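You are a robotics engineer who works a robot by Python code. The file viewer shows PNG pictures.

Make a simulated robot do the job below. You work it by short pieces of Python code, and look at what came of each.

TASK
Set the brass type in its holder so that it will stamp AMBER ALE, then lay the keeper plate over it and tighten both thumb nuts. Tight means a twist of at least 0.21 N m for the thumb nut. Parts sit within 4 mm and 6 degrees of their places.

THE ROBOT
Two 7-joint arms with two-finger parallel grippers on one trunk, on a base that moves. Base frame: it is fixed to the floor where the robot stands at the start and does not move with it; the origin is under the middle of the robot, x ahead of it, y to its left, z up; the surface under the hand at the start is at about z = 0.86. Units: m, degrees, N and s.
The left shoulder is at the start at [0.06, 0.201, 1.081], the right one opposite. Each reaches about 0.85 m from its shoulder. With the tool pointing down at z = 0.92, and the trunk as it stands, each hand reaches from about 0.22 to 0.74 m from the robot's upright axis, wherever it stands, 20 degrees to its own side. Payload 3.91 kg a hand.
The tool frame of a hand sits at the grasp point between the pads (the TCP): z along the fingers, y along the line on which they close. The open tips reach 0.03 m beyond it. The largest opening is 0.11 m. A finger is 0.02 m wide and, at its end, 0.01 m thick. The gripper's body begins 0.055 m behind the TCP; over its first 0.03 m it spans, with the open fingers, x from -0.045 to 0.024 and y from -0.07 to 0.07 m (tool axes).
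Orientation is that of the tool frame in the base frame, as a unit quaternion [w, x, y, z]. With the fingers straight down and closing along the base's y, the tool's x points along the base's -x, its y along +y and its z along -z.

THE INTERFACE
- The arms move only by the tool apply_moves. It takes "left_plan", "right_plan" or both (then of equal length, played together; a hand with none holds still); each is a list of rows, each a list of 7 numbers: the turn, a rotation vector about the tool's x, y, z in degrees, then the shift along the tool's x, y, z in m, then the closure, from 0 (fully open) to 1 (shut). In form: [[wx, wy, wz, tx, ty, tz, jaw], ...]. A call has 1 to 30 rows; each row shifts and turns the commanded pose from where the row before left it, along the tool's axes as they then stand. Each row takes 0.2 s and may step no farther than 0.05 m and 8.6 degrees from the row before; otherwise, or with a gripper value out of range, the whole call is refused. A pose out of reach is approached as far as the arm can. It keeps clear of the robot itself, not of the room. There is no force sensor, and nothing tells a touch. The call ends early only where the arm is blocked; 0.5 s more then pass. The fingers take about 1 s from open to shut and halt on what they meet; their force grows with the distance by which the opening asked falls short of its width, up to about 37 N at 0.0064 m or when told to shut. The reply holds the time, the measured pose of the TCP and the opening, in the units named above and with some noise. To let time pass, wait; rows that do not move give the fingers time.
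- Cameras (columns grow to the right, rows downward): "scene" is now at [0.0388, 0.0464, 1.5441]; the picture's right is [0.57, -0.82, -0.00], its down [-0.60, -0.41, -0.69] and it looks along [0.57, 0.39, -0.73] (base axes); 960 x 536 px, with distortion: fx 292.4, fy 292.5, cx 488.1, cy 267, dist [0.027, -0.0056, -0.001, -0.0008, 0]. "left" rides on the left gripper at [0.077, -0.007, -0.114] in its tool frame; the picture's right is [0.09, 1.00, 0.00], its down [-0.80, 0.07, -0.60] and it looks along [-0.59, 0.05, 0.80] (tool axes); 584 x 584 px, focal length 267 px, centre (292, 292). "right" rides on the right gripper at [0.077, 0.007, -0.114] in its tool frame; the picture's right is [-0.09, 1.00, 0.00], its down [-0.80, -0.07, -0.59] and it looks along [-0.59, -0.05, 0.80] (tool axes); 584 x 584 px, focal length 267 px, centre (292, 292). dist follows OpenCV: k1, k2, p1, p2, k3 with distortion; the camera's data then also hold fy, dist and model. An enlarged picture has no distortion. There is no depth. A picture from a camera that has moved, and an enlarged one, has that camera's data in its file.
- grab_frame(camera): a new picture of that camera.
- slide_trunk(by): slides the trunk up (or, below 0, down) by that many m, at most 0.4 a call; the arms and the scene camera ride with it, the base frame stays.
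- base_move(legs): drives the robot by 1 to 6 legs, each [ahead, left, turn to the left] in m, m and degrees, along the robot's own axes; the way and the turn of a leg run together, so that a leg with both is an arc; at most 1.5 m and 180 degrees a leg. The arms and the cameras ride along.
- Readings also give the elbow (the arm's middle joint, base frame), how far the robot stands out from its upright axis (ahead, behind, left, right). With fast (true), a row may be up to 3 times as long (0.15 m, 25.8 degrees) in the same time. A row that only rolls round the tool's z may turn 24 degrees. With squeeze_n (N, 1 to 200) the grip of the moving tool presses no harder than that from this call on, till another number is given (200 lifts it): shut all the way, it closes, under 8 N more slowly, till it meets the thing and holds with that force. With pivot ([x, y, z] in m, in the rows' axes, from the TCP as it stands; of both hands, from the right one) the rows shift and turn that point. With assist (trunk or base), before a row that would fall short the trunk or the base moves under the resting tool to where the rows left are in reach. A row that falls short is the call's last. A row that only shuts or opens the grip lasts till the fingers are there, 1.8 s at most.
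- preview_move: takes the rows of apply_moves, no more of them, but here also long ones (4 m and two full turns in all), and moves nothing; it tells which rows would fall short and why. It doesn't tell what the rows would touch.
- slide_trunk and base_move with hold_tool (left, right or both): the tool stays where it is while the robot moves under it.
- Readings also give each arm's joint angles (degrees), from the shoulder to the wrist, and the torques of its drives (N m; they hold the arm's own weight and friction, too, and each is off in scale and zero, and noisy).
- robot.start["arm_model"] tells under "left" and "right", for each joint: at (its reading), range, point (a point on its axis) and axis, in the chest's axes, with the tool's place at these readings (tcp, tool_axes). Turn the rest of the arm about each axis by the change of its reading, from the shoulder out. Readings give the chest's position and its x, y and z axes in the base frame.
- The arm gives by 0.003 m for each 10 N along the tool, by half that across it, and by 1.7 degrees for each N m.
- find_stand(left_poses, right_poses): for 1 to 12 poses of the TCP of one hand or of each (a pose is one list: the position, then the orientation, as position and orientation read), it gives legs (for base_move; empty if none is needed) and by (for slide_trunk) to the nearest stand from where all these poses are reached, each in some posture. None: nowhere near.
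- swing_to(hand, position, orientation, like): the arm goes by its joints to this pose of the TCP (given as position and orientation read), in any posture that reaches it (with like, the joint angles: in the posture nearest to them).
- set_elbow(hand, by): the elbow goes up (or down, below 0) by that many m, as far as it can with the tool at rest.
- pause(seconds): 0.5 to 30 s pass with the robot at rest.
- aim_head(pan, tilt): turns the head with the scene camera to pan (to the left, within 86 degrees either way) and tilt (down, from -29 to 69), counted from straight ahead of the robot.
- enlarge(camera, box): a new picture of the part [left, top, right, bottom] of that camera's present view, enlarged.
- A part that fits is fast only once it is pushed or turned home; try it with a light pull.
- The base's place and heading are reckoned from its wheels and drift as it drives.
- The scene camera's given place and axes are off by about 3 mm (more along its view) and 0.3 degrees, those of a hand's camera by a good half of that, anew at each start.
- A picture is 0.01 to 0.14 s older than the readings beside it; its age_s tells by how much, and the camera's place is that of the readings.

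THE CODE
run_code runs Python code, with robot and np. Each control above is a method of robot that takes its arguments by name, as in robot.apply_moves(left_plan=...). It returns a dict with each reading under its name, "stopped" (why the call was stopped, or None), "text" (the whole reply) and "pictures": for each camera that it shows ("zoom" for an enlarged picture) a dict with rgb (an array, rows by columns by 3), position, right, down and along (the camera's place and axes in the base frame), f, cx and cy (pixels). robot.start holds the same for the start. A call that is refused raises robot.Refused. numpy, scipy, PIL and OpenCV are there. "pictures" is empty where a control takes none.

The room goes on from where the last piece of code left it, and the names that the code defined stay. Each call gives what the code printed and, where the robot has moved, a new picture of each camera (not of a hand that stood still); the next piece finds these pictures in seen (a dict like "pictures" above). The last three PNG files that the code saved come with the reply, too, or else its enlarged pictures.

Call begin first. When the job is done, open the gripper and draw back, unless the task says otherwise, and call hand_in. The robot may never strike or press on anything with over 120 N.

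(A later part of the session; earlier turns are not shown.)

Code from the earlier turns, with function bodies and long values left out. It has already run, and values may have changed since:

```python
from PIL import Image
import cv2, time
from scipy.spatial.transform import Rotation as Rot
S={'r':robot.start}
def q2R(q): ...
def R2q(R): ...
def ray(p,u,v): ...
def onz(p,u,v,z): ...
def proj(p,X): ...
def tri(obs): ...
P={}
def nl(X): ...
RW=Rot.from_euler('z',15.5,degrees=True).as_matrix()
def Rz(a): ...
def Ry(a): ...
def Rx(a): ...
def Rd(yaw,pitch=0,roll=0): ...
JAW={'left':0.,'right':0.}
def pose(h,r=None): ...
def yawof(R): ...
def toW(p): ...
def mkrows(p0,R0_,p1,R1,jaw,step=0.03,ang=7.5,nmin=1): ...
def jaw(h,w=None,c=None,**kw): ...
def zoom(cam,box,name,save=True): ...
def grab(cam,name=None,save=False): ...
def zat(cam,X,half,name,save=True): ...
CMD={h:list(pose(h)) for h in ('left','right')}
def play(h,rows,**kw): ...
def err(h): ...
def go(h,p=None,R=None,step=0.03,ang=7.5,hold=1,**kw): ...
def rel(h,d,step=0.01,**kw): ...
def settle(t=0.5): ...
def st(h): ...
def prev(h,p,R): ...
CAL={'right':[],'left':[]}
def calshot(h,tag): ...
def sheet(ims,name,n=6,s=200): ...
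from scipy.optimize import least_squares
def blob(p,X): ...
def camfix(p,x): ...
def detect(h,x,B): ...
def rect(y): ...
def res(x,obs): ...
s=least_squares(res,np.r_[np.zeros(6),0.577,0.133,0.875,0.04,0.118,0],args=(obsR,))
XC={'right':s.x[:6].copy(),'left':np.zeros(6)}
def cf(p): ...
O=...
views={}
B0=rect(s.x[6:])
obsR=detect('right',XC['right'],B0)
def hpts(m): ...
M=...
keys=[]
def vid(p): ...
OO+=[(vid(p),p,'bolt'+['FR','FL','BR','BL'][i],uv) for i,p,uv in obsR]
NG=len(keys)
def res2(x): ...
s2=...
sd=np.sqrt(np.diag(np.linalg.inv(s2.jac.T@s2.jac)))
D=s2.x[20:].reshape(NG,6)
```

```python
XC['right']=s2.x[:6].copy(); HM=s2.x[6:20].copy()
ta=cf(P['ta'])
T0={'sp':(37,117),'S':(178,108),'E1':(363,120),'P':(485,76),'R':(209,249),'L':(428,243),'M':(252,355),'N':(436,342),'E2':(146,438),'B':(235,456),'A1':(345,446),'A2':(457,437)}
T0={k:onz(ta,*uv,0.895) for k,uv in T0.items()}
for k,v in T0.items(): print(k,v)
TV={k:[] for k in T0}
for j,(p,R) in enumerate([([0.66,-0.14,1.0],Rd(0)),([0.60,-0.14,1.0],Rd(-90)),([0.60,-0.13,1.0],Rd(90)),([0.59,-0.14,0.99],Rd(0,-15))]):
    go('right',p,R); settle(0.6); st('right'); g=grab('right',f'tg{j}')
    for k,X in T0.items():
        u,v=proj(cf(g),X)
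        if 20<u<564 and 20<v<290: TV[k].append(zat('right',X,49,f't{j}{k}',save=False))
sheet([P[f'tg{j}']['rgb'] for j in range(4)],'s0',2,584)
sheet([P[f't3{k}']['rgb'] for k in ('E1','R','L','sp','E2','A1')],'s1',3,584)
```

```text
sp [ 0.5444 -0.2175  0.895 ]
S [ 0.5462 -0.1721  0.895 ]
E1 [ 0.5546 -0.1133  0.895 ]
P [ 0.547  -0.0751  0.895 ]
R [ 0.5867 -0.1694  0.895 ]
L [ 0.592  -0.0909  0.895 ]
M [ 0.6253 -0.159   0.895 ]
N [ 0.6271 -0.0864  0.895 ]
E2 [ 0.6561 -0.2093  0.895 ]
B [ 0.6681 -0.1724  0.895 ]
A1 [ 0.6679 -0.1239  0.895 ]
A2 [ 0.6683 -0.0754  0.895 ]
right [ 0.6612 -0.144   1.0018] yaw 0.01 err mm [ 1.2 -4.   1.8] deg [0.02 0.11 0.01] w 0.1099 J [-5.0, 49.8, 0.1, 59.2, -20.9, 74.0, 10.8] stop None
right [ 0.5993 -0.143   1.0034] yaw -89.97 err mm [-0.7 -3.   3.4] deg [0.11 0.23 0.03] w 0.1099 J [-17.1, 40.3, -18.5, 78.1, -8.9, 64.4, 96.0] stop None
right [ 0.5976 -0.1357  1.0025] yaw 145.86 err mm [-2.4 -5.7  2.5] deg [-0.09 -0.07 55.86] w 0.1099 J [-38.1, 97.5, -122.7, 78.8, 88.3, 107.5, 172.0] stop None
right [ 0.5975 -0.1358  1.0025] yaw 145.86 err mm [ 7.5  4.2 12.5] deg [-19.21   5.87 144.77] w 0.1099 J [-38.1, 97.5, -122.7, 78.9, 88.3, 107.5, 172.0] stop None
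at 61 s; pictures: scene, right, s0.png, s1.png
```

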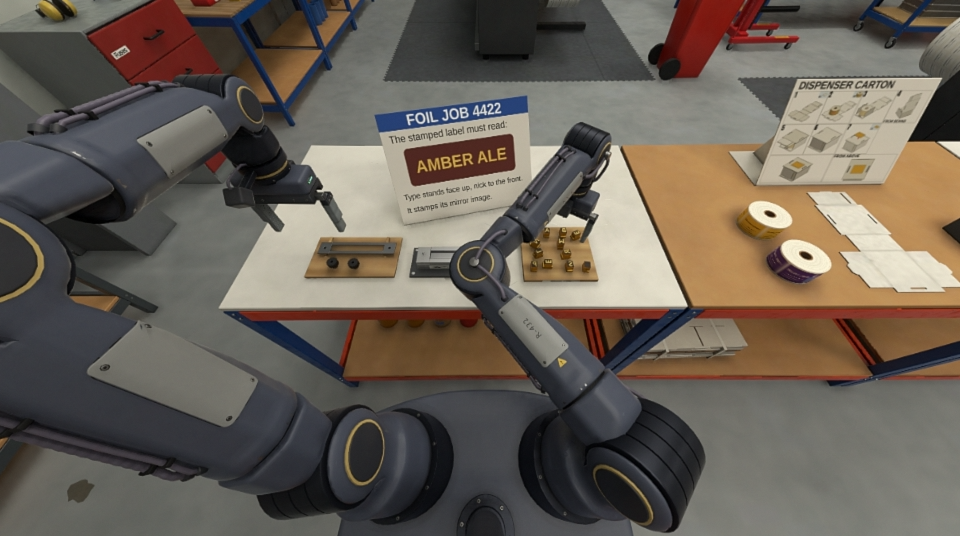

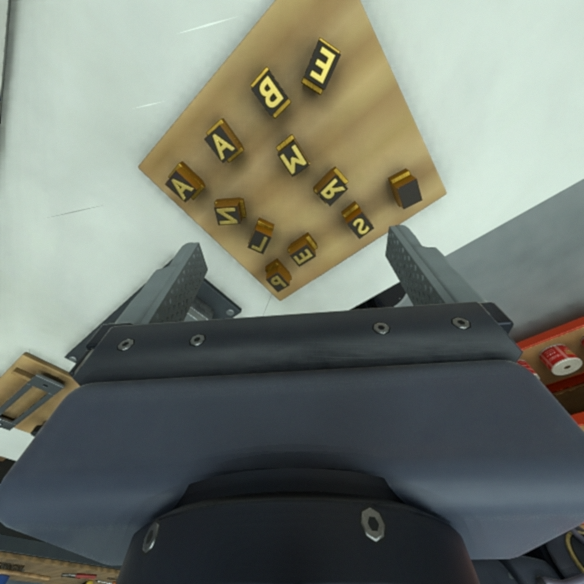

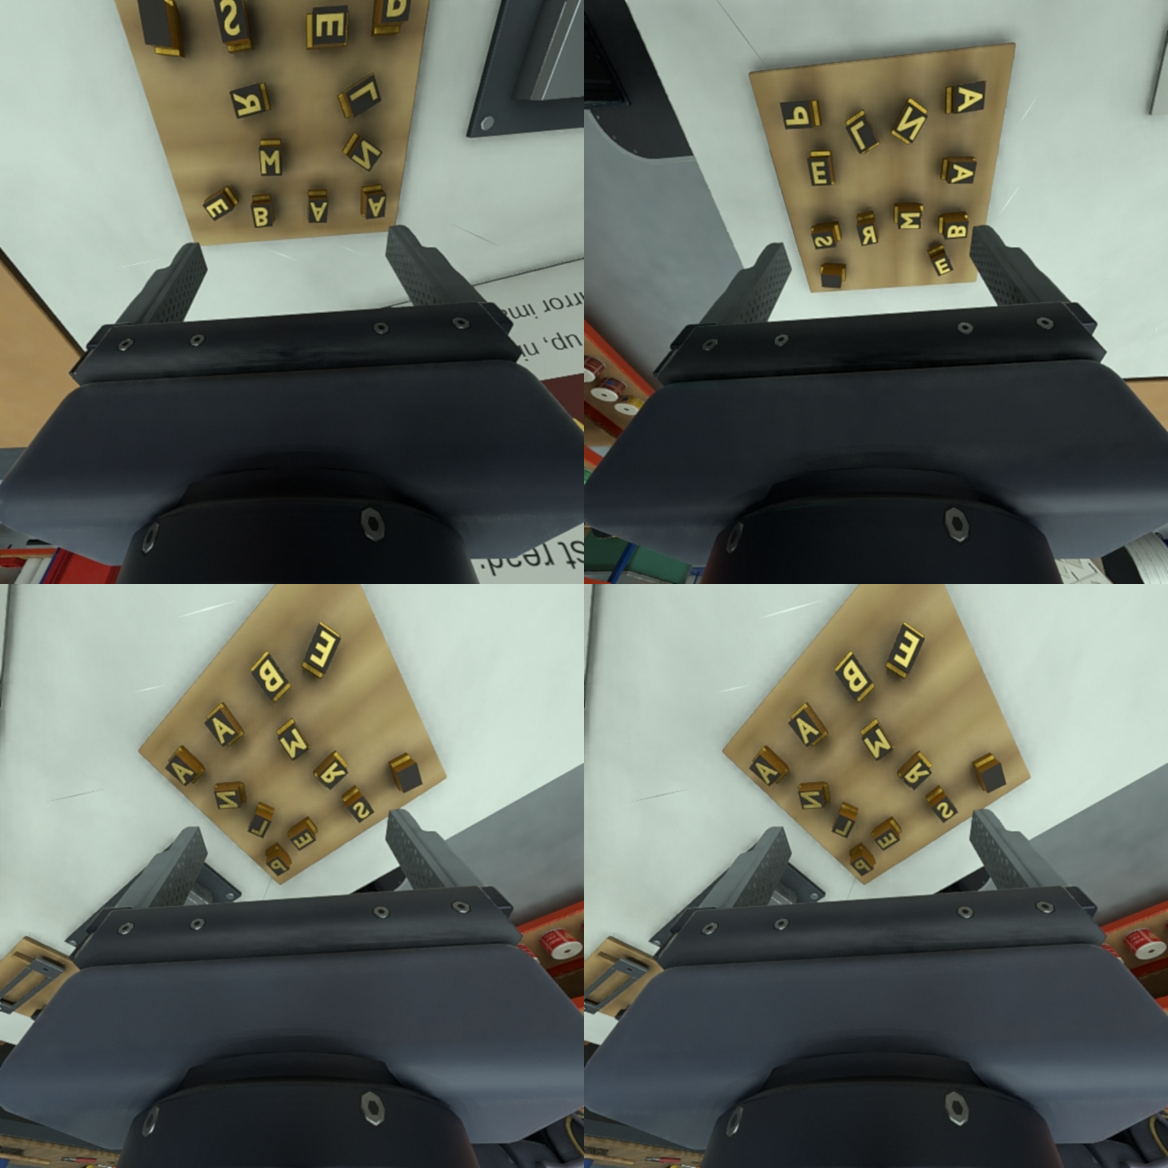

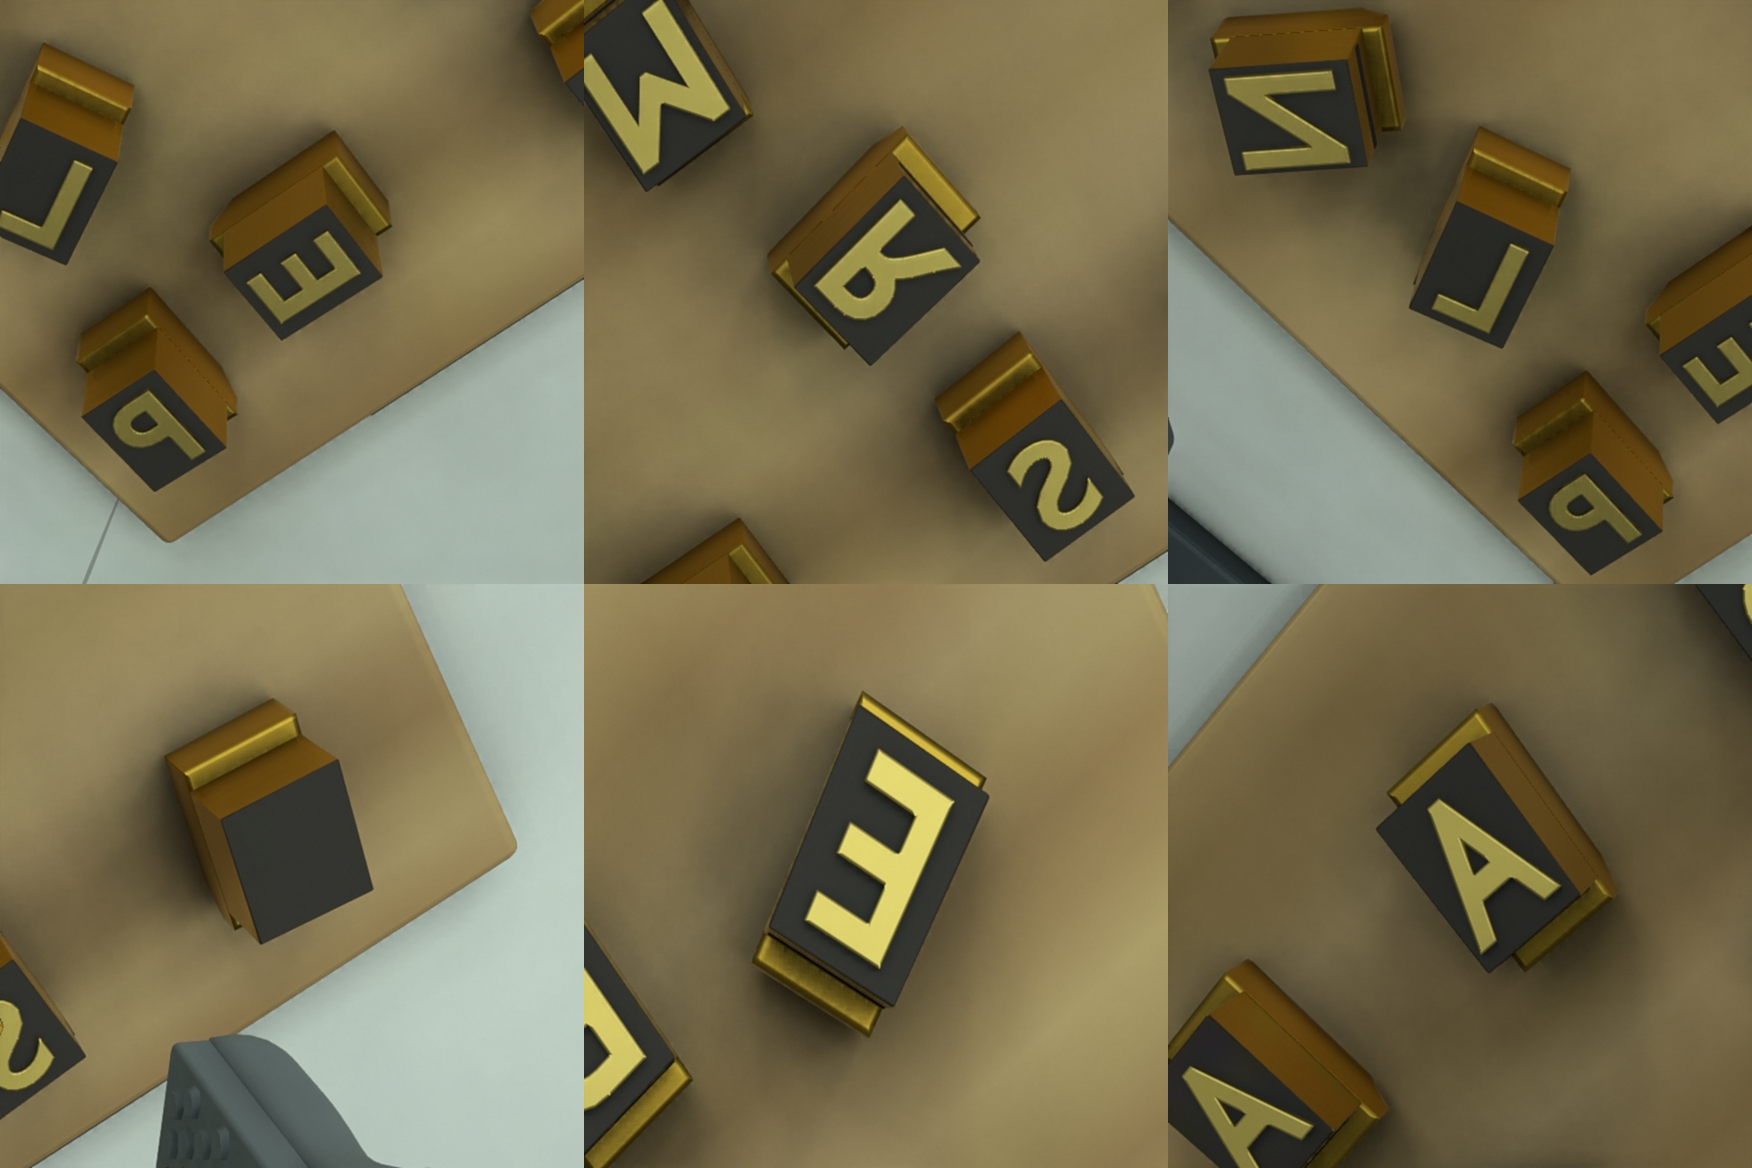

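```python
def play(h,rows,**kw):
    for i in range(0,len(rows),30):
        ch=rows[i:i+30]
        r=robot.apply_moves(**{h+'_plan':ch},**kw);S['r']=r
        p,R=CMD[h]
        for w in ch:
            p=p+R@np.array(w[3:6]); R=R@Rot.from_rotvec(np.radians(w[:3])).as_matrix()
        CMD[h]=[p,R]
        extra=[k for k in r if k not in robot.start]
        if extra: print('EXTRA',{k:r[k] for k in extra})
        e=err(h)
        if r['stopped'] or np.linalg.norm(e[0])>15 or np.linalg.norm(e[1])>12:
            print(r['text']); CMD[h]=list(pose(h)); raise RuntimeError('stopped or short: %s'%r['stopped'])
    return r
def go(h,p=None,R=None,step=0.03,ang=7.5,hold=1,**kw):
    p0,Rc=CMD[h]
    p=p0 if p is None else np.array(p,float)
    if R is None:R=Rc
    y0,y1=yawof(Rc),yawof(R)
    if abs(y1-y0)>120:
        Rm=Rd((y0+y1)/2); pm=(p0+p)/2
        rows=mkrows(p0,Rc,pm,Rm,JAW[h],step,ang)+mkrows(pm,Rm,p,R,JAW[h],step,ang)
    else: rows=mkrows(p0,Rc,p,R,JAW[h],step,ang)
    return play(h,rows+[[0,0,0,0,0,0,JAW[h]]]*hold,**kw)
CMD['right']=list(pose('right'))
p0,Rc=CMD['right']
rows=mkrows(p0,Rc,p0+[-0.03,0,0.07],Rd(-160),0)
print(robot.preview_move(right_plan=rows)['text'])
play('right',rows); st('right'); print(S['r']['text'])
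```

```text
every row is in reach
EXTRA {"right joints allow a turn about the tool's z of": [50.0, -340.0]}
right [ 0.569  -0.1363  1.0736] yaw -159.86 err mm [ 1.4 -0.5  1.1] deg [-0.23 -0.01  0.14] w 0.1099 J [-48.8, 76.5, -107.6, 79.6, 62.7, 97.1, 120.6] stop None
time_s: 63.3
left_position: [0.3724, 0.5186, 1.1263]
left_orientation: [0.0, -0.129, 0.992, 0.0]
left_gripper_width: 0.1099
left_joint angles: [6.4, 12.8, -1.0, 85.4, -19.9, 79.8, -4.2]
left_joint torques: [-2.97, -9.09, 1.86, -6.92, -0.04, 0.15, 0.0]
left_elbow: [0.0793, 0.4157, 1.3865]
right_position: [0.5847, 0.0207, 1.0736]
right_orientation: [0.002, 0.952, 0.306, 0.0]
right_gripper_width: 0.1099
right_joint angles: [-48.8, 76.5, -107.6, 79.6, 62.7, 97.1, 120.6]
right_joint torques: [-4.67, -20.2, -7.71, -2.71, 0.04, 0.1, 0.06]
right_elbow: [0.2993, 0.1495, 1.2421]
right joints allow a turn about the tool's z of: [50.0, -340.0]
trunk travel left (down, up): [-0.525, 0.065]
robot x, y, heading: [0.0331, 0.0705, 14.9]
stands out: [0.622, 0.287, 0.416, 0.298]
chest position: [0.0342, 0.0709, 1.0824]
chest axes: [[0.9667, 0.2559, -0.0019], [-0.2559, 0.9667, -0.0009], [0.0016, 0.0013, 1.0]]
head pan, tilt: [0.0, 55.0]
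at 63 s; pictures: scene, right
```

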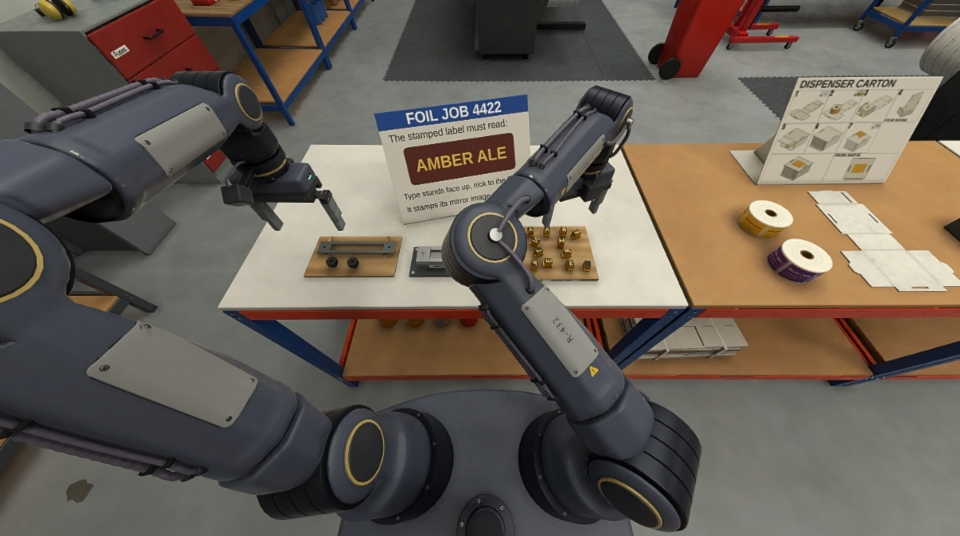

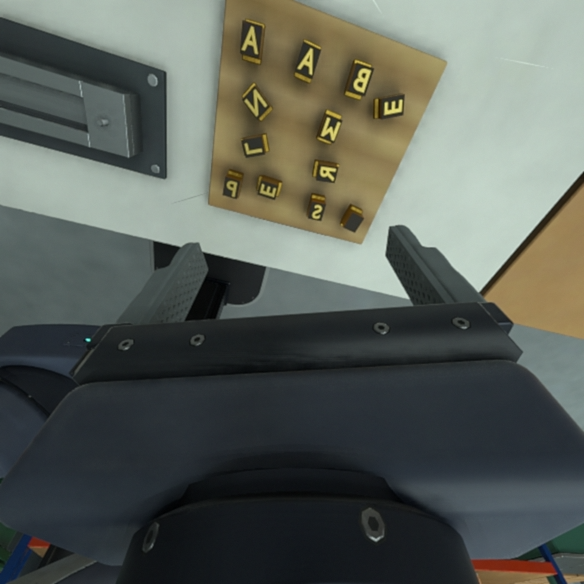

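```python
go('right',None,Rd(-60)); st('right')
S['r']=robot.set_elbow(hand='right',by=0.2); st('right'); print(RW.T@np.array(S['r']['right_elbow']))
go('right',None,Rd(0)); st('right'); print(RW.T@np.array(S['r']['right_elbow']))
```

```text
EXTRA {"right joints allow a turn about the tool's z of": [150.0, -240.0]}
right [ 0.5691 -0.1359  1.0738] yaw -60.17 err mm [ 1.5 -0.1  1.3] deg [-0.2   0.3  -0.17] w 0.1099 J [-51.0, 64.8, -93.1, 79.3, 48.2, 86.9, 28.2] stop None
right [ 0.5693 -0.1365  1.074 ] yaw -60.27 err mm [ 1.8 -0.7  1.5] deg [-0.16 -0.02 -0.27] w 0.1099 J [-43.6, 42.1, -57.5, 79.3, 15.0, 73.3, 50.4] stop None
[ 0.2727 -0.0852  1.3708]
EXTRA {"right joints allow a turn about the tool's z of": [210.0, -190.0]}
right [ 0.5694 -0.135   1.0702] yaw 0.13 err mm [ 1.9  0.8 -2.3] deg [0.02 0.11 0.13] w 0.1099 J [-35.7, 36.4, -41.5, 79.7, 3.2, 71.5, -1.6] stop None
[ 0.2707 -0.1267  1.3751]
at 70 s; pictures: scene, right
```

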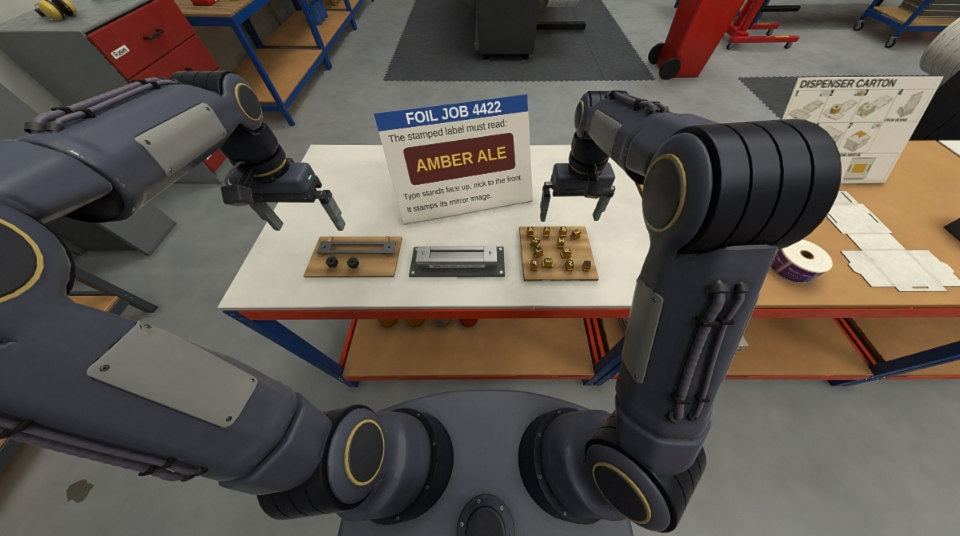

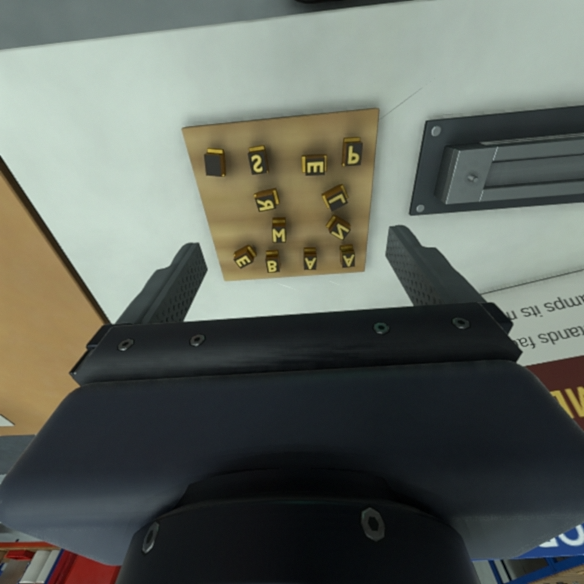

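```python
def facequad(p,X,dbg=None):
    im=cv2.GaussianBlur(p['rgb'],(0,0),0.8).astype(np.float32)
    u,v=proj(cf(p),X)
    m=((im[...,2]>0.68*im[...,0])&(im.mean(2)<95)&(im.mean(2)>20)).astype(np.uint8)
    m=cv2.morphologyEx(m,cv2.MORPH_OPEN,np.ones((2,2)))
    n,lab,stt,cen=cv2.connectedComponentsWithStats(m)
    best=None
    for i in range(1,n):
        if stt[i,4]>1500:
            d=np.hypot(*(cen[i]-[u,v]))
            if best is None or d<best[0]: best=(d,i)
    if best is None or best[0]>90: return None
    c=max(cv2.findContours((lab==best[1]).astype(np.uint8),cv2.RETR_EXTERNAL,cv2.CHAIN_APPROX_NONE)[0],key=len)
    pts=c[:,0].astype(float)
    if pts.min()<2 or pts.max()>581: return None
    hull=cv2.convexHull(c)
    for eps in np.linspace(3,25,23):
        q=cv2.approxPolyDP(hull,eps,True)
        if len(q)==4: break
    else: return None
    q=q[:,0].astype(float); L=[]
    for i in range(4):
        a,b=q[i],q[(i+1)%4]; t=(b-a)/np.linalg.norm(b-a); nn=np.array([t[1],-t[0]])
        s_=(pts-a)@t/np.linalg.norm(b-a); d=(pts-a)@nn; k=(s_>0.1)&(s_<0.9)&(abs(d)<5)
        if k.sum()<10: return None
        vx,vy,x0,y0=cv2.fitLine(pts[k].astype(np.float32),cv2.DIST_HUBER,0,0.01,0.01).ravel()
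        nn=np.array([vy,-vx]); 
        if nn@(np.array([x0,y0])-q.mean(0))<0: nn=-nn
        L.append((nn,nn@[x0,y0]+0.7))
    return np.array([np.linalg.solve([L[i-1][0],L[i][0]],[L[i-1][1],L[i][1]]) for i in range(4)])+0.5
Y0={'sp':0,'S':0,'E1':-90,'P':0,'R':100,'L':-60,'M':180,'N':-135,'E2':125,'B':180,'A1':0,'A2':0}
FQ=[];ims=[]
for k in T0:
    for j in range(3):
        p=P.get(f't{j}{k}')
        if p is None: continue
        q=facequad(p,T0[k]); im=p['rgb'].copy()
        if q is not None: FQ.append((k,j,p,q)); cv2.polylines(im,[q.round().astype(np.int32)],True,(255,0,0),2)
        ims.append(im)
sheet(ims,'sheet',9,190)
def corners(x,y,yaw,w,d,z): return np.array([[x,y,z]+Rz(yaw)@np.array([sx*d/2,sy*w/2,0]) for sx,sy in [(-1,-1),(-1,1),(1,1),(1,-1)]])
K=list(T0)
def matchq(pr,q):
    best=min(((np.sum((pr-pr.mean(0)-(qq-qq.mean(0)))**2),i,qq) for i,qq in enumerate([np.roll(a,s_,0) for a in (q,q[::-1]) for s_ in range(4)])),key=lambda t:t[0]); return best[2]
FQ=[(k,j,p,matchq(proj(cf(p),corners(*T0[k][:2],Y0[k],0.015,0.02,0.895)),q)) for k,j,p,q in FQ]
def res3(x):
    out=[];D=x[2:20].reshape(3,6);T=x[20:].reshape(-1,4)
    for k,j,p,q in FQ:
        C=corners(*T[K.index(k)],x[0],x[1]); out+=list(((proj(camfix(p,XC['right']+D[j]),C)-q)/p['f']*np.linalg.norm(C[0]-p['position'])*1000/0.15).ravel())
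    return np.r_[out,(D[:,:3]/0.0005).ravel(),(D[:,3:]/np.radians(0.15)).ravel()]
s3=least_squares(res3,np.r_[0.02,0.895,np.zeros(18),np.ravel([[*T0[k][:2],Y0[k],0.015] for k in K])],loss='soft_l1')
print(s3.x[:2],np.std(s3.fun)*0.15); print(s3.x[2:20].reshape(3,6)*[1000,1000,1000,57,57,57])
TP={k:v for k,v in zip(K,s3.x[20:].reshape(-1,4))}
for k in K: print(k,TP[k])
```

```text
[0.0195 0.8979] 0.09641302111398141
[[ 0.0763  0.4772 -0.4381 -0.0484  0.0104  0.021 ]
 [-0.0466  0.0866  0.1176  0.0004  0.0065 -0.0851]
 [-0.0271 -0.1738  0.4341 -0.1716 -0.108   0.0099]]
sp [ 0.5447 -0.2161 -9.4689  0.0155]
S [ 0.5464 -0.1712  3.0812  0.0156]
E1 [  0.5547  -0.1141 -92.3344   0.0155]
P [ 0.5467 -0.0761 -2.0111  0.0156]
R [ 0.5864 -0.169  97.27    0.0157]
L [  0.5905  -0.0919 -65.7958   0.0156]
M [  0.6243  -0.1589 176.4068   0.0156]
N [   0.6259   -0.0879 -124.9074    0.0157]
E2 [  0.6549  -0.207  114.6077   0.0156]
B [  0.6651  -0.1717 180.9996   0.0156]
A1 [ 0.6653 -0.1241 -4.1663  0.0155]
A2 [ 0.6655 -0.0766  2.6688  0.0155]
at 70 s; pictures: sheet.png
```

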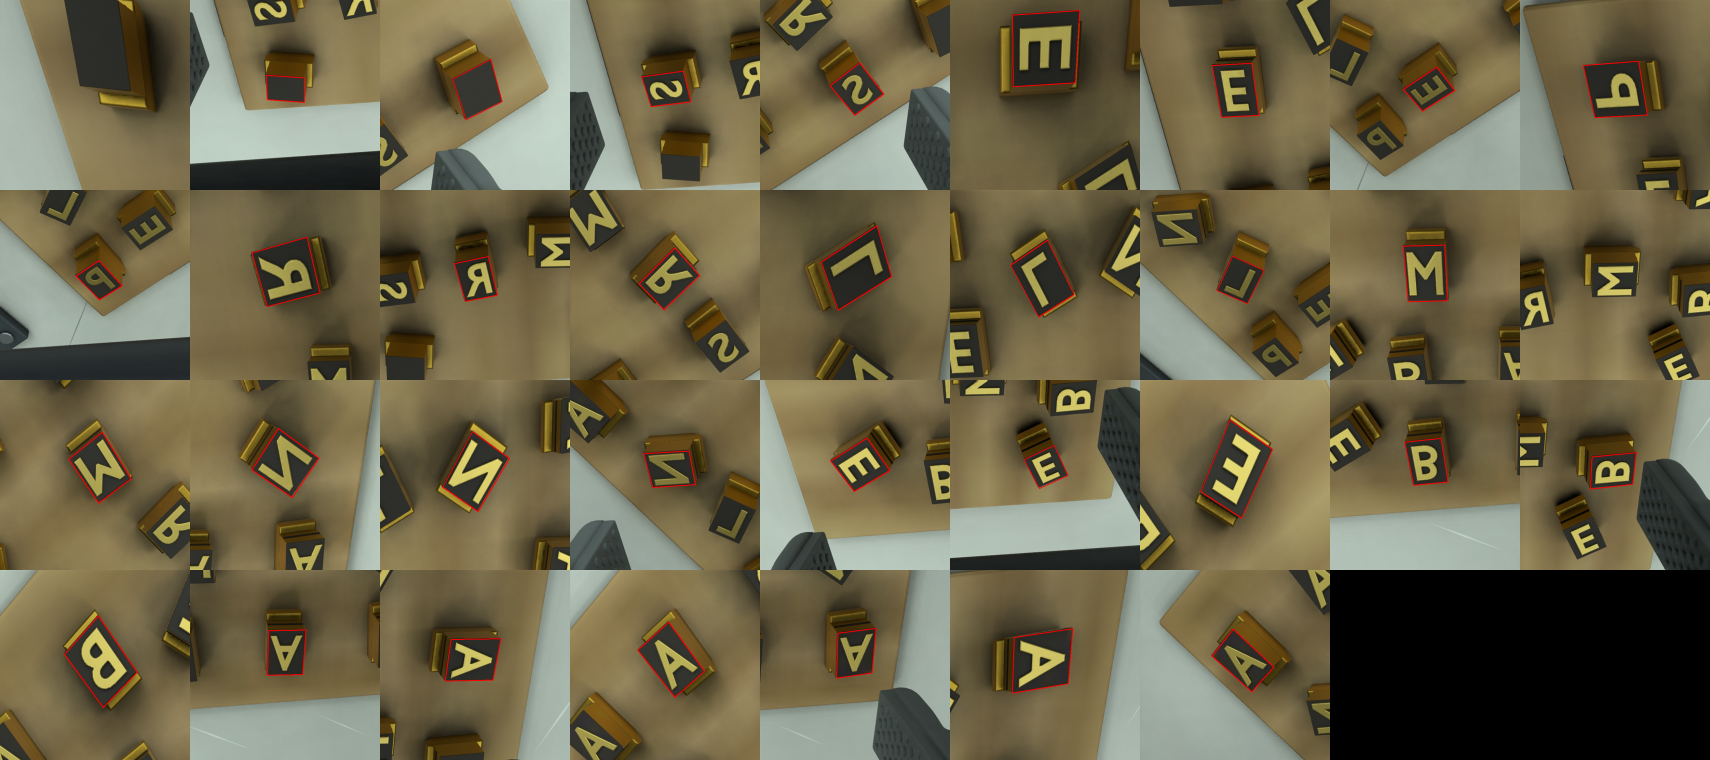

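```python
TP['B'][2]-=180; TP['E2'][2]-=180
def rectify(p,O,U,V,ur,vr,s=10000,grid=0.005,cal=True):
    q=cf(p) if cal else p
    us=np.arange(ur[0],ur[1],1/s); vs=np.arange(vr[1],vr[0],-1/s)
    X=np.array(O)+us[None,:,None]*np.array(U)+vs[:,None,None]*np.array(V)
    uv=(proj(q,X)-0.5).astype(np.float32)
    im=cv2.remap(p['rgb'],uv[...,0],uv[...,1],cv2.INTER_CUBIC)
    im=(255*(im/255.)**0.7).astype(np.uint8)
    if grid:
        for g_ in np.arange(np.ceil(ur[0]/grid),ur[1]/grid)*grid:
            x=int(round((g_-ur[0])*s)); im[::4,min(x,im.shape[1]-1)]=(0,255,255); cv2.putText(im,'%g'%round(g_*1000,1),(x+2,12),0,0.35,(255,0,0))
        for g_ in np.arange(np.ceil(vr[0]/grid),vr[1]/grid)*grid:
            y=int(round((vr[1]-g_)*s)); im[min(y,im.shape[0]-1),::4]=(0,255,255); cv2.putText(im,'%g'%round(g_*1000,1),(2,y-2),0,0.35,(255,0,0))
    return im
ims=[]
for k,j in [('sp',1),('B',1),('M',1),('E1',2)]:
    p=camfix(P[f't{j}{k}'],s3.x[2:20].reshape(3,6)[j]); x,y,a,w=TP[k]; R=Rz(a); c=np.array([x,y,0])
    sg=np.sign((p['position']-c)@R[:,1])
    ims.append(rectify(p,c+sg*R[:,1]*0.0078,R[:,0],[0,0,1],(-0.02,0.02),(0.86,0.905),12000))
Image.fromarray(np.hstack(ims)).save('s0.png')
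```

```text
at 70 s; pictures: s0.png
```

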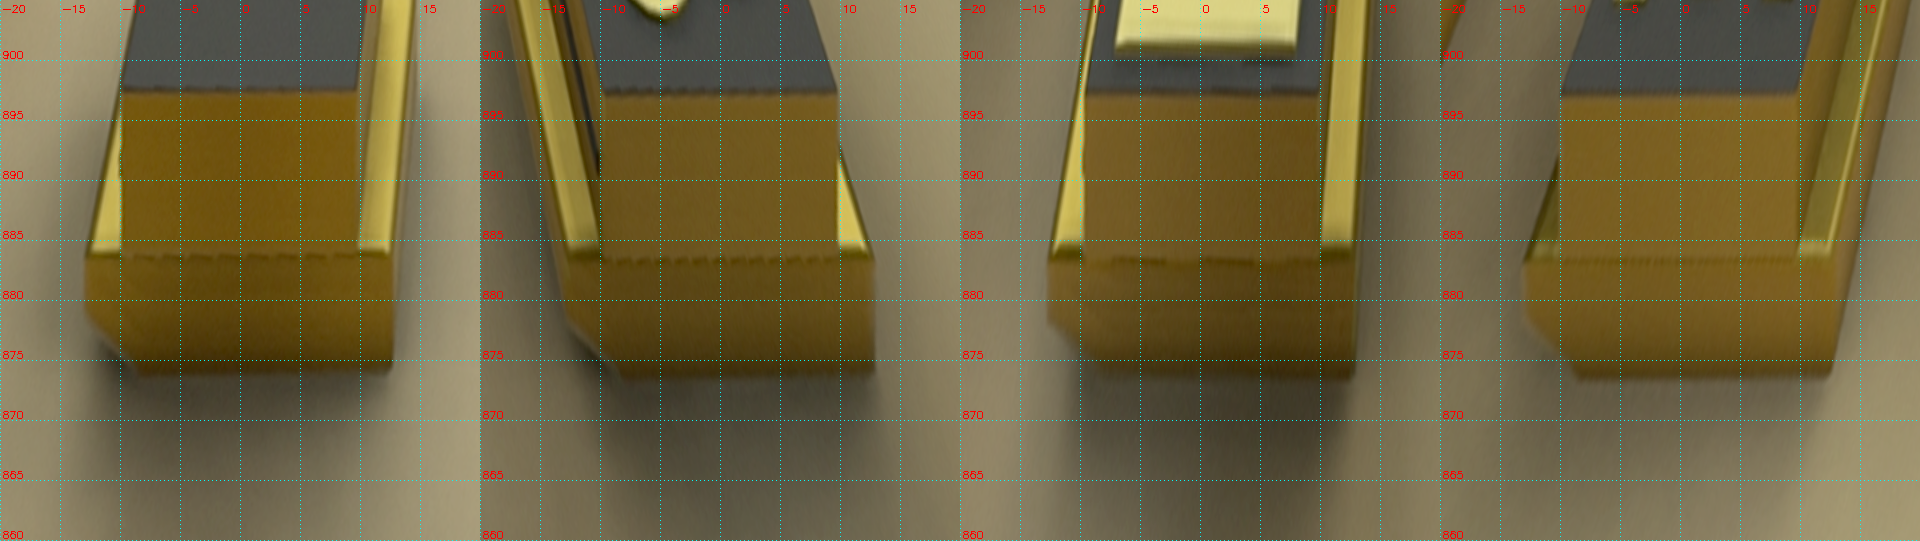

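```python
def play(h,rows,**kw):
    for i in range(0,len(rows),30):
        ch=rows[i:i+30]
        r=robot.apply_moves(**{h+'_plan':ch},**kw);S['r']=r
        p,R=CMD[h]
        for w in ch:
            p=p+R@np.array(w[3:6]); R=R@Rot.from_rotvec(np.radians(w[:3])).as_matrix()
        CMD[h]=[p,R]
        extra=[k for k in r if k not in robot.start and 'allow a turn' not in k]
        if extra: print('EXTRA',{k:r[k] for k in extra})
        e=err(h)
        if r['stopped'] or np.linalg.norm(e[0])>15 or np.linalg.norm(e[1])>12:
            print(r['text']); CMD[h]=list(pose(h)); raise RuntimeError('stopped or short: %s'%r['stopped'])
    return r
def resync(h): CMD[h]=list(pose(h))
def nudge(h,d,rv=(0,0,0),step=0.004,hold=2,**kw):
    p,R=CMD[h]; return go(h,p+np.array(d,float),Rot.from_rotvec(np.radians(rv)).as_matrix()@R,step=step,hold=hold,**kw)
def servo(h,p,R,n=3,tol=0.0003,atol=0.2,verbose=False):
    for i in range(n):
        pm,Rm=pose(h); d=np.array(p)-pm; rv=np.degrees(Rot.from_matrix(R@Rm.T).as_rotvec())
        if verbose: print('  servo',(d*1000).round(2),rv.round(2))
        if np.abs(d).max()<tol and np.abs(rv).max()<atol: break
        g=1.0 if i==0 else 0.7
        nudge(h,d*g,rv*g)
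ZT=0.8977; GOFF=-0.0035
def picktarget(k,py):
    x,y,a,w=TP[k]; c=np.array([x,y,0])+Rz(a)@np.array([0,GOFF,0]); yaw=(a+py+180)%360-180
    return c,yaw
c,yaw=picktarget('E1',90); print(c,yaw)
jaw('right',0.030)
go('right',c+[0,0,0.99],Rd(yaw)); go('right',c+[0,0,0.94],Rd(yaw),step=0.015,hold=2); st('right')
servo('right',c+[0,0,0.94],Rd(yaw),n=4,verbose=True); st('right')
p=zat('right',[*TP['E1'][:2],0.90],60,'a')
```

```text
[ 0.5512 -0.1139  0.    ] -2.3344040040433356
right [ 0.5525 -0.1127  0.9405] yaw -2.29 err mm [1.2 1.2 0.5] deg [-0.08  0.24  0.05] w 0.0305 J [-32.7, 45.7, -38.1, 93.0, 8.1, 49.9, -0.1] stop None
  servo [-1.25 -1.21 -0.5 ] [ 0.08 -0.24 -0.05]
  servo [-0.01  0.63  0.2 ] [ 0.21 -0.15 -0.05]
  servo [ 1.12 -0.52  0.4 ] [ 0.05  0.34 -0.05]
  servo [-0.03 -0.2  -0.9 ] [-0.3   0.28  0.54]
right [ 0.5513 -0.1137  0.9407] yaw -2.29 err mm [0.6 1.6 1.4] deg [-0.01  0.14 -0.22] w 0.0305 J [-32.5, 45.6, -38.0, 93.1, 8.1, 49.8, -0.2] stop None
at 77 s; pictures: scene, right, a.png
```

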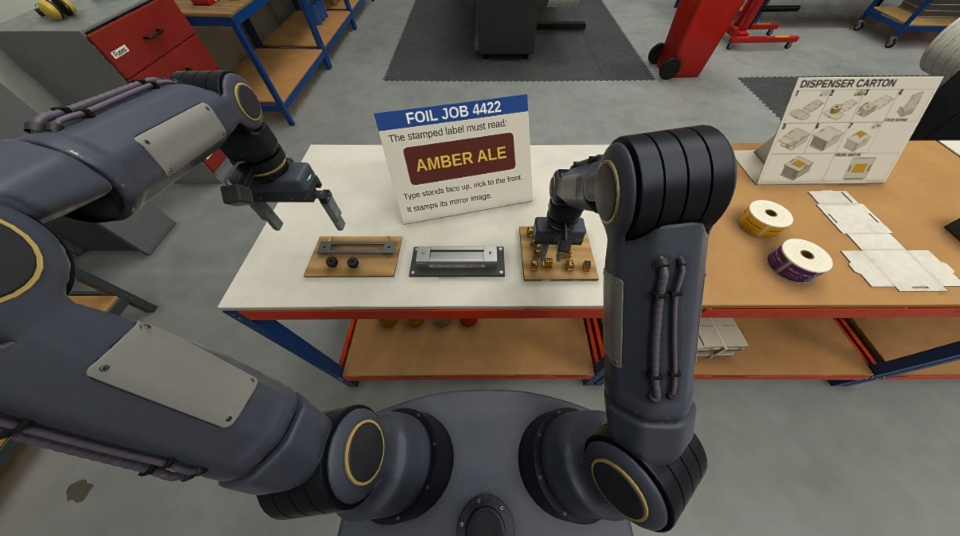

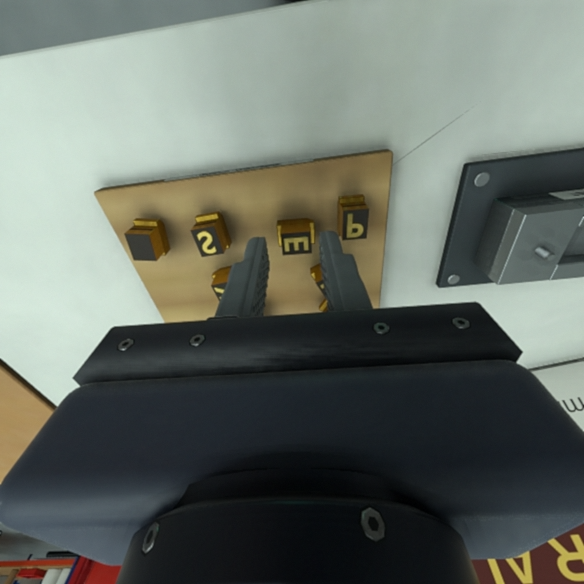

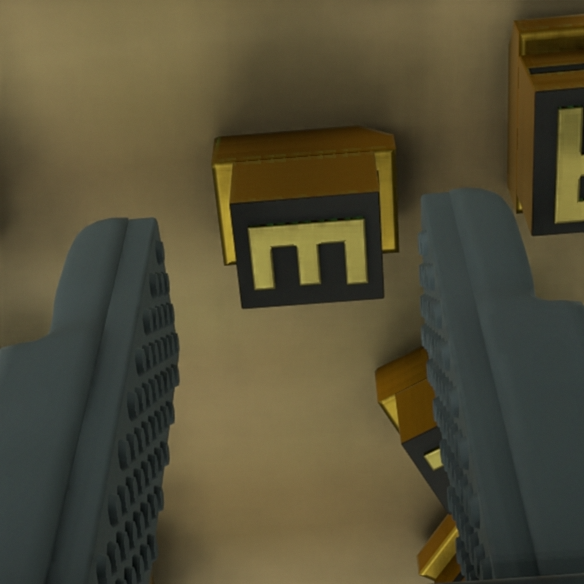

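```python
CAMT={}
def camtool(h):
    Rs=[];ps=[]
    for p in [q for q in P.values() if q.get('cam')==h and 'tool' in q]:
        tp,tR=p['tool']; Rs.append(tR.T@np.stack([p['right'],p['down'],p['along']],1)); ps.append(tR.T@(p['position']-tp))
    return np.median(ps,0),Rot.from_matrix(Rs).mean().as_matrix()
CAMT['right']=camtool('right'); print(CAMT['right'])
def intool(p):
    q=dict(p); t,R=CAMT[p['cam']]; q['position']=t; q['right'],q['down'],q['along']=R.T; return cf(q)
def toolof(p):
    t,R=CAMT[p['cam']]; Rt=np.stack([p['right'],p['down'],p['along']],1)@R.T; Rt=Rot.from_matrix(Rt).as_matrix(); return p['position']-Rt@t,Rt
a=P['a']; at=intool(a)
for uv in [(156,218),(422,196),(128,218),(450,192)]: print(onz(at,*uv,0.03))
def facepose(p,k,z=ZT):
    x,y,a,w=TP[k]; q=facequad(p,[x,y,z])
    if q is None: return None
    q=matchq(proj(cf(p),corners(x,y,a,0.0156,0.0195,z)),q)
    s=least_squares(lambda t:(proj(cf(p),corners(*t,0.0156,0.0195,z))-q).ravel(),[x,y,a],x_scale=[1e-3,1e-3,1])
    return s.x,np.abs(s.fun).max()
print(facepose(a,'E1'),TP['E1'])
```

```text
(array([ 0.0772,  0.0062, -0.1147]), array([[-0.087 , -0.8012, -0.592 ],
       [ 0.9962, -0.0702, -0.0515],
       [-0.0003, -0.5943,  0.8043]]))
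[ 0.009  -0.0165  0.03  ]
[0.0091 0.0158 0.03  ]
[ 0.0093 -0.0199  0.03  ]
[0.0093 0.0192 0.03  ]
(array([  0.5539,  -0.1122, -92.5099]), np.float64(2.2639328515479065)) [  0.5547  -0.1141 -92.3344   0.0155]
at 77 s; pictures: none, as the robot has not moved
```

```python
TP['E1'][:3]=facepose(a,'E1')[0]
c,yaw=picktarget('E1',90)
pm,Rm=pose('right')
nudge('right',c+[0,0,0.9185]-pm,step=0.006); st('right')
p=zat('right',[*TP['E1'][:2],0.895],50,'a'); fp=facepose(p,'E1'); print(fp, c)
```

```text
right [ 0.552  -0.1146  0.9179] yaw -2.29 err mm [ 2.1 -1.   0.8] deg [-0.01  0.14 -0.22] w 0.0305 J [-31.6, 48.3, -38.1, 93.7, 10.3, 46.8, -1.9] stop None
(array([  0.554 ,  -0.1123, -92.4795]), np.float64(2.847546619888192)) [ 0.5504 -0.112   0.    ]
at 78 s; pictures: scene, right, a.png
```

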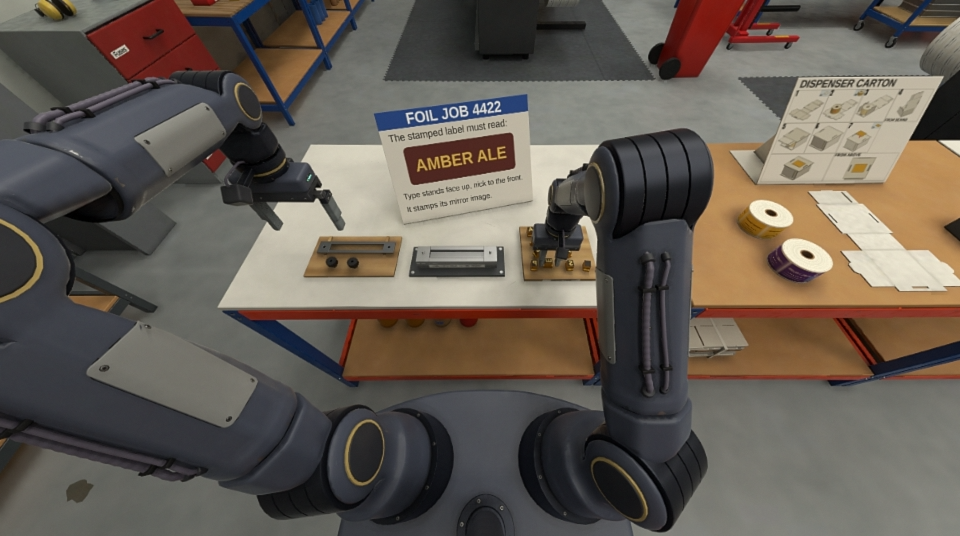

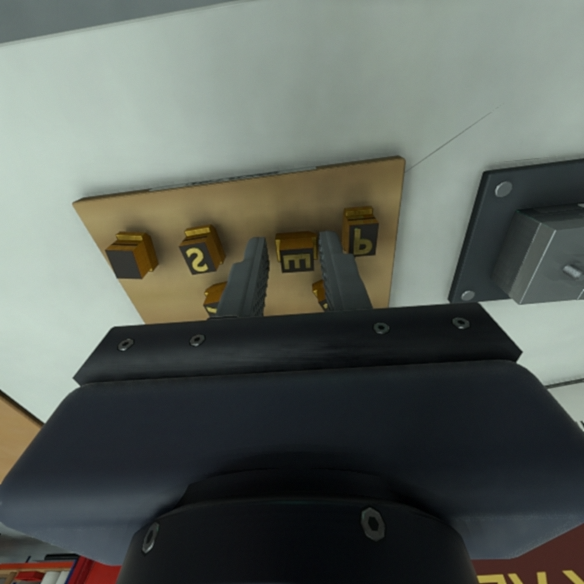

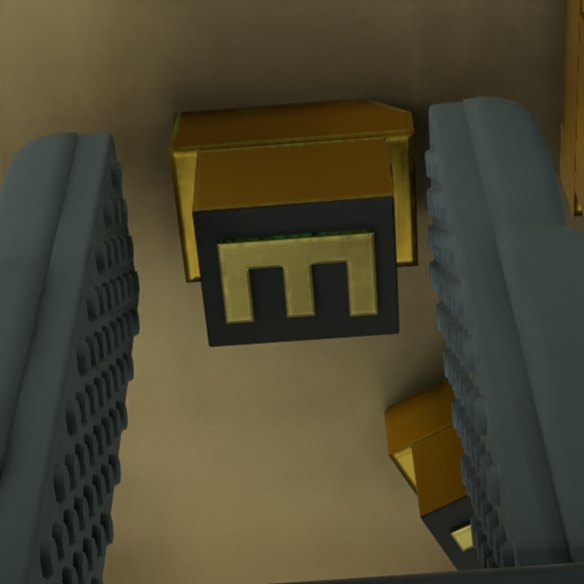

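```python
tgt=c+[0,0,0.9185]
for i in range(5):
    pm,Rm=pose('right'); d=tgt-pm
    if np.abs(d).max()<0.0003: break
    nudge('right',d*0.7); p2,_=pose('right'); settle(0.5); p3,_=pose('right')
    print((d*700).round(2),((p2-pm)*1000).round(2),((p3-pm)*1000).round(2),err('right')[1].round(2))
st('right')
```

```text
[-1.07  1.77  0.42] [-1.8   2.47  0.5 ] [-1.71  2.45  0.5 ] [-0.01  0.14 -0.22]
right [ 0.5502 -0.1121  0.9184] yaw -2.29 err mm [ 1.5 -0.3  0.9] deg [-0.01  0.14 -0.22] w 0.0305 J [-32.0, 48.2, -38.2, 94.1, 10.3, 46.7, -1.6] stop None
at 79 s; pictures: scene
```

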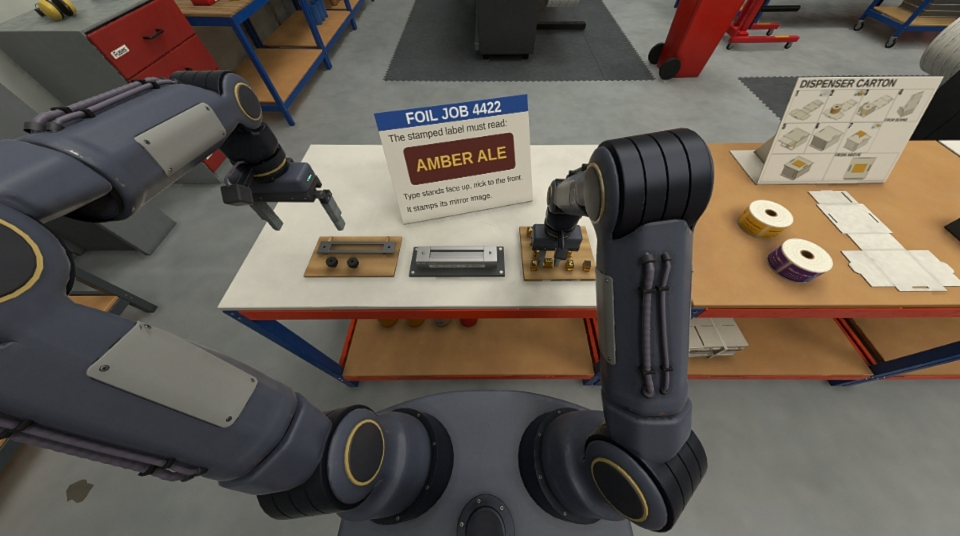

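```python
jaw('right',c=1,squeeze_n=25); settle(0.5); st('right'); zat('right',[*TP['E1'][:2],0.895],50,'g0'); ZG=pose('right')[0][2]
nudge('right',[0,0,0.05],step=0.012); st('right')
tp,tR=pose('right'); zat('right',tp+tR@[0,0,0.03],49,'g1')
```

```text
right [ 0.5495 -0.1122  0.9179] yaw -2.29 err mm [ 0.7 -0.4  0.4] deg [-0.05 -0.09 -0.22] w 0.0191 J [-32.2, 48.0, -38.3, 94.4, 10.2, 46.3, -1.5] stop None
right [ 0.5486 -0.1129  0.9669] yaw -2.29 err mm [-0.2 -1.1 -0.6] deg [-0.05 -0.09 -0.22] w 0.0191 J [-35.7, 43.0, -40.4, 92.7, 7.6, 53.4, 0.5] stop None
at 82 s; pictures: scene, right, g0.png, g1.png
```

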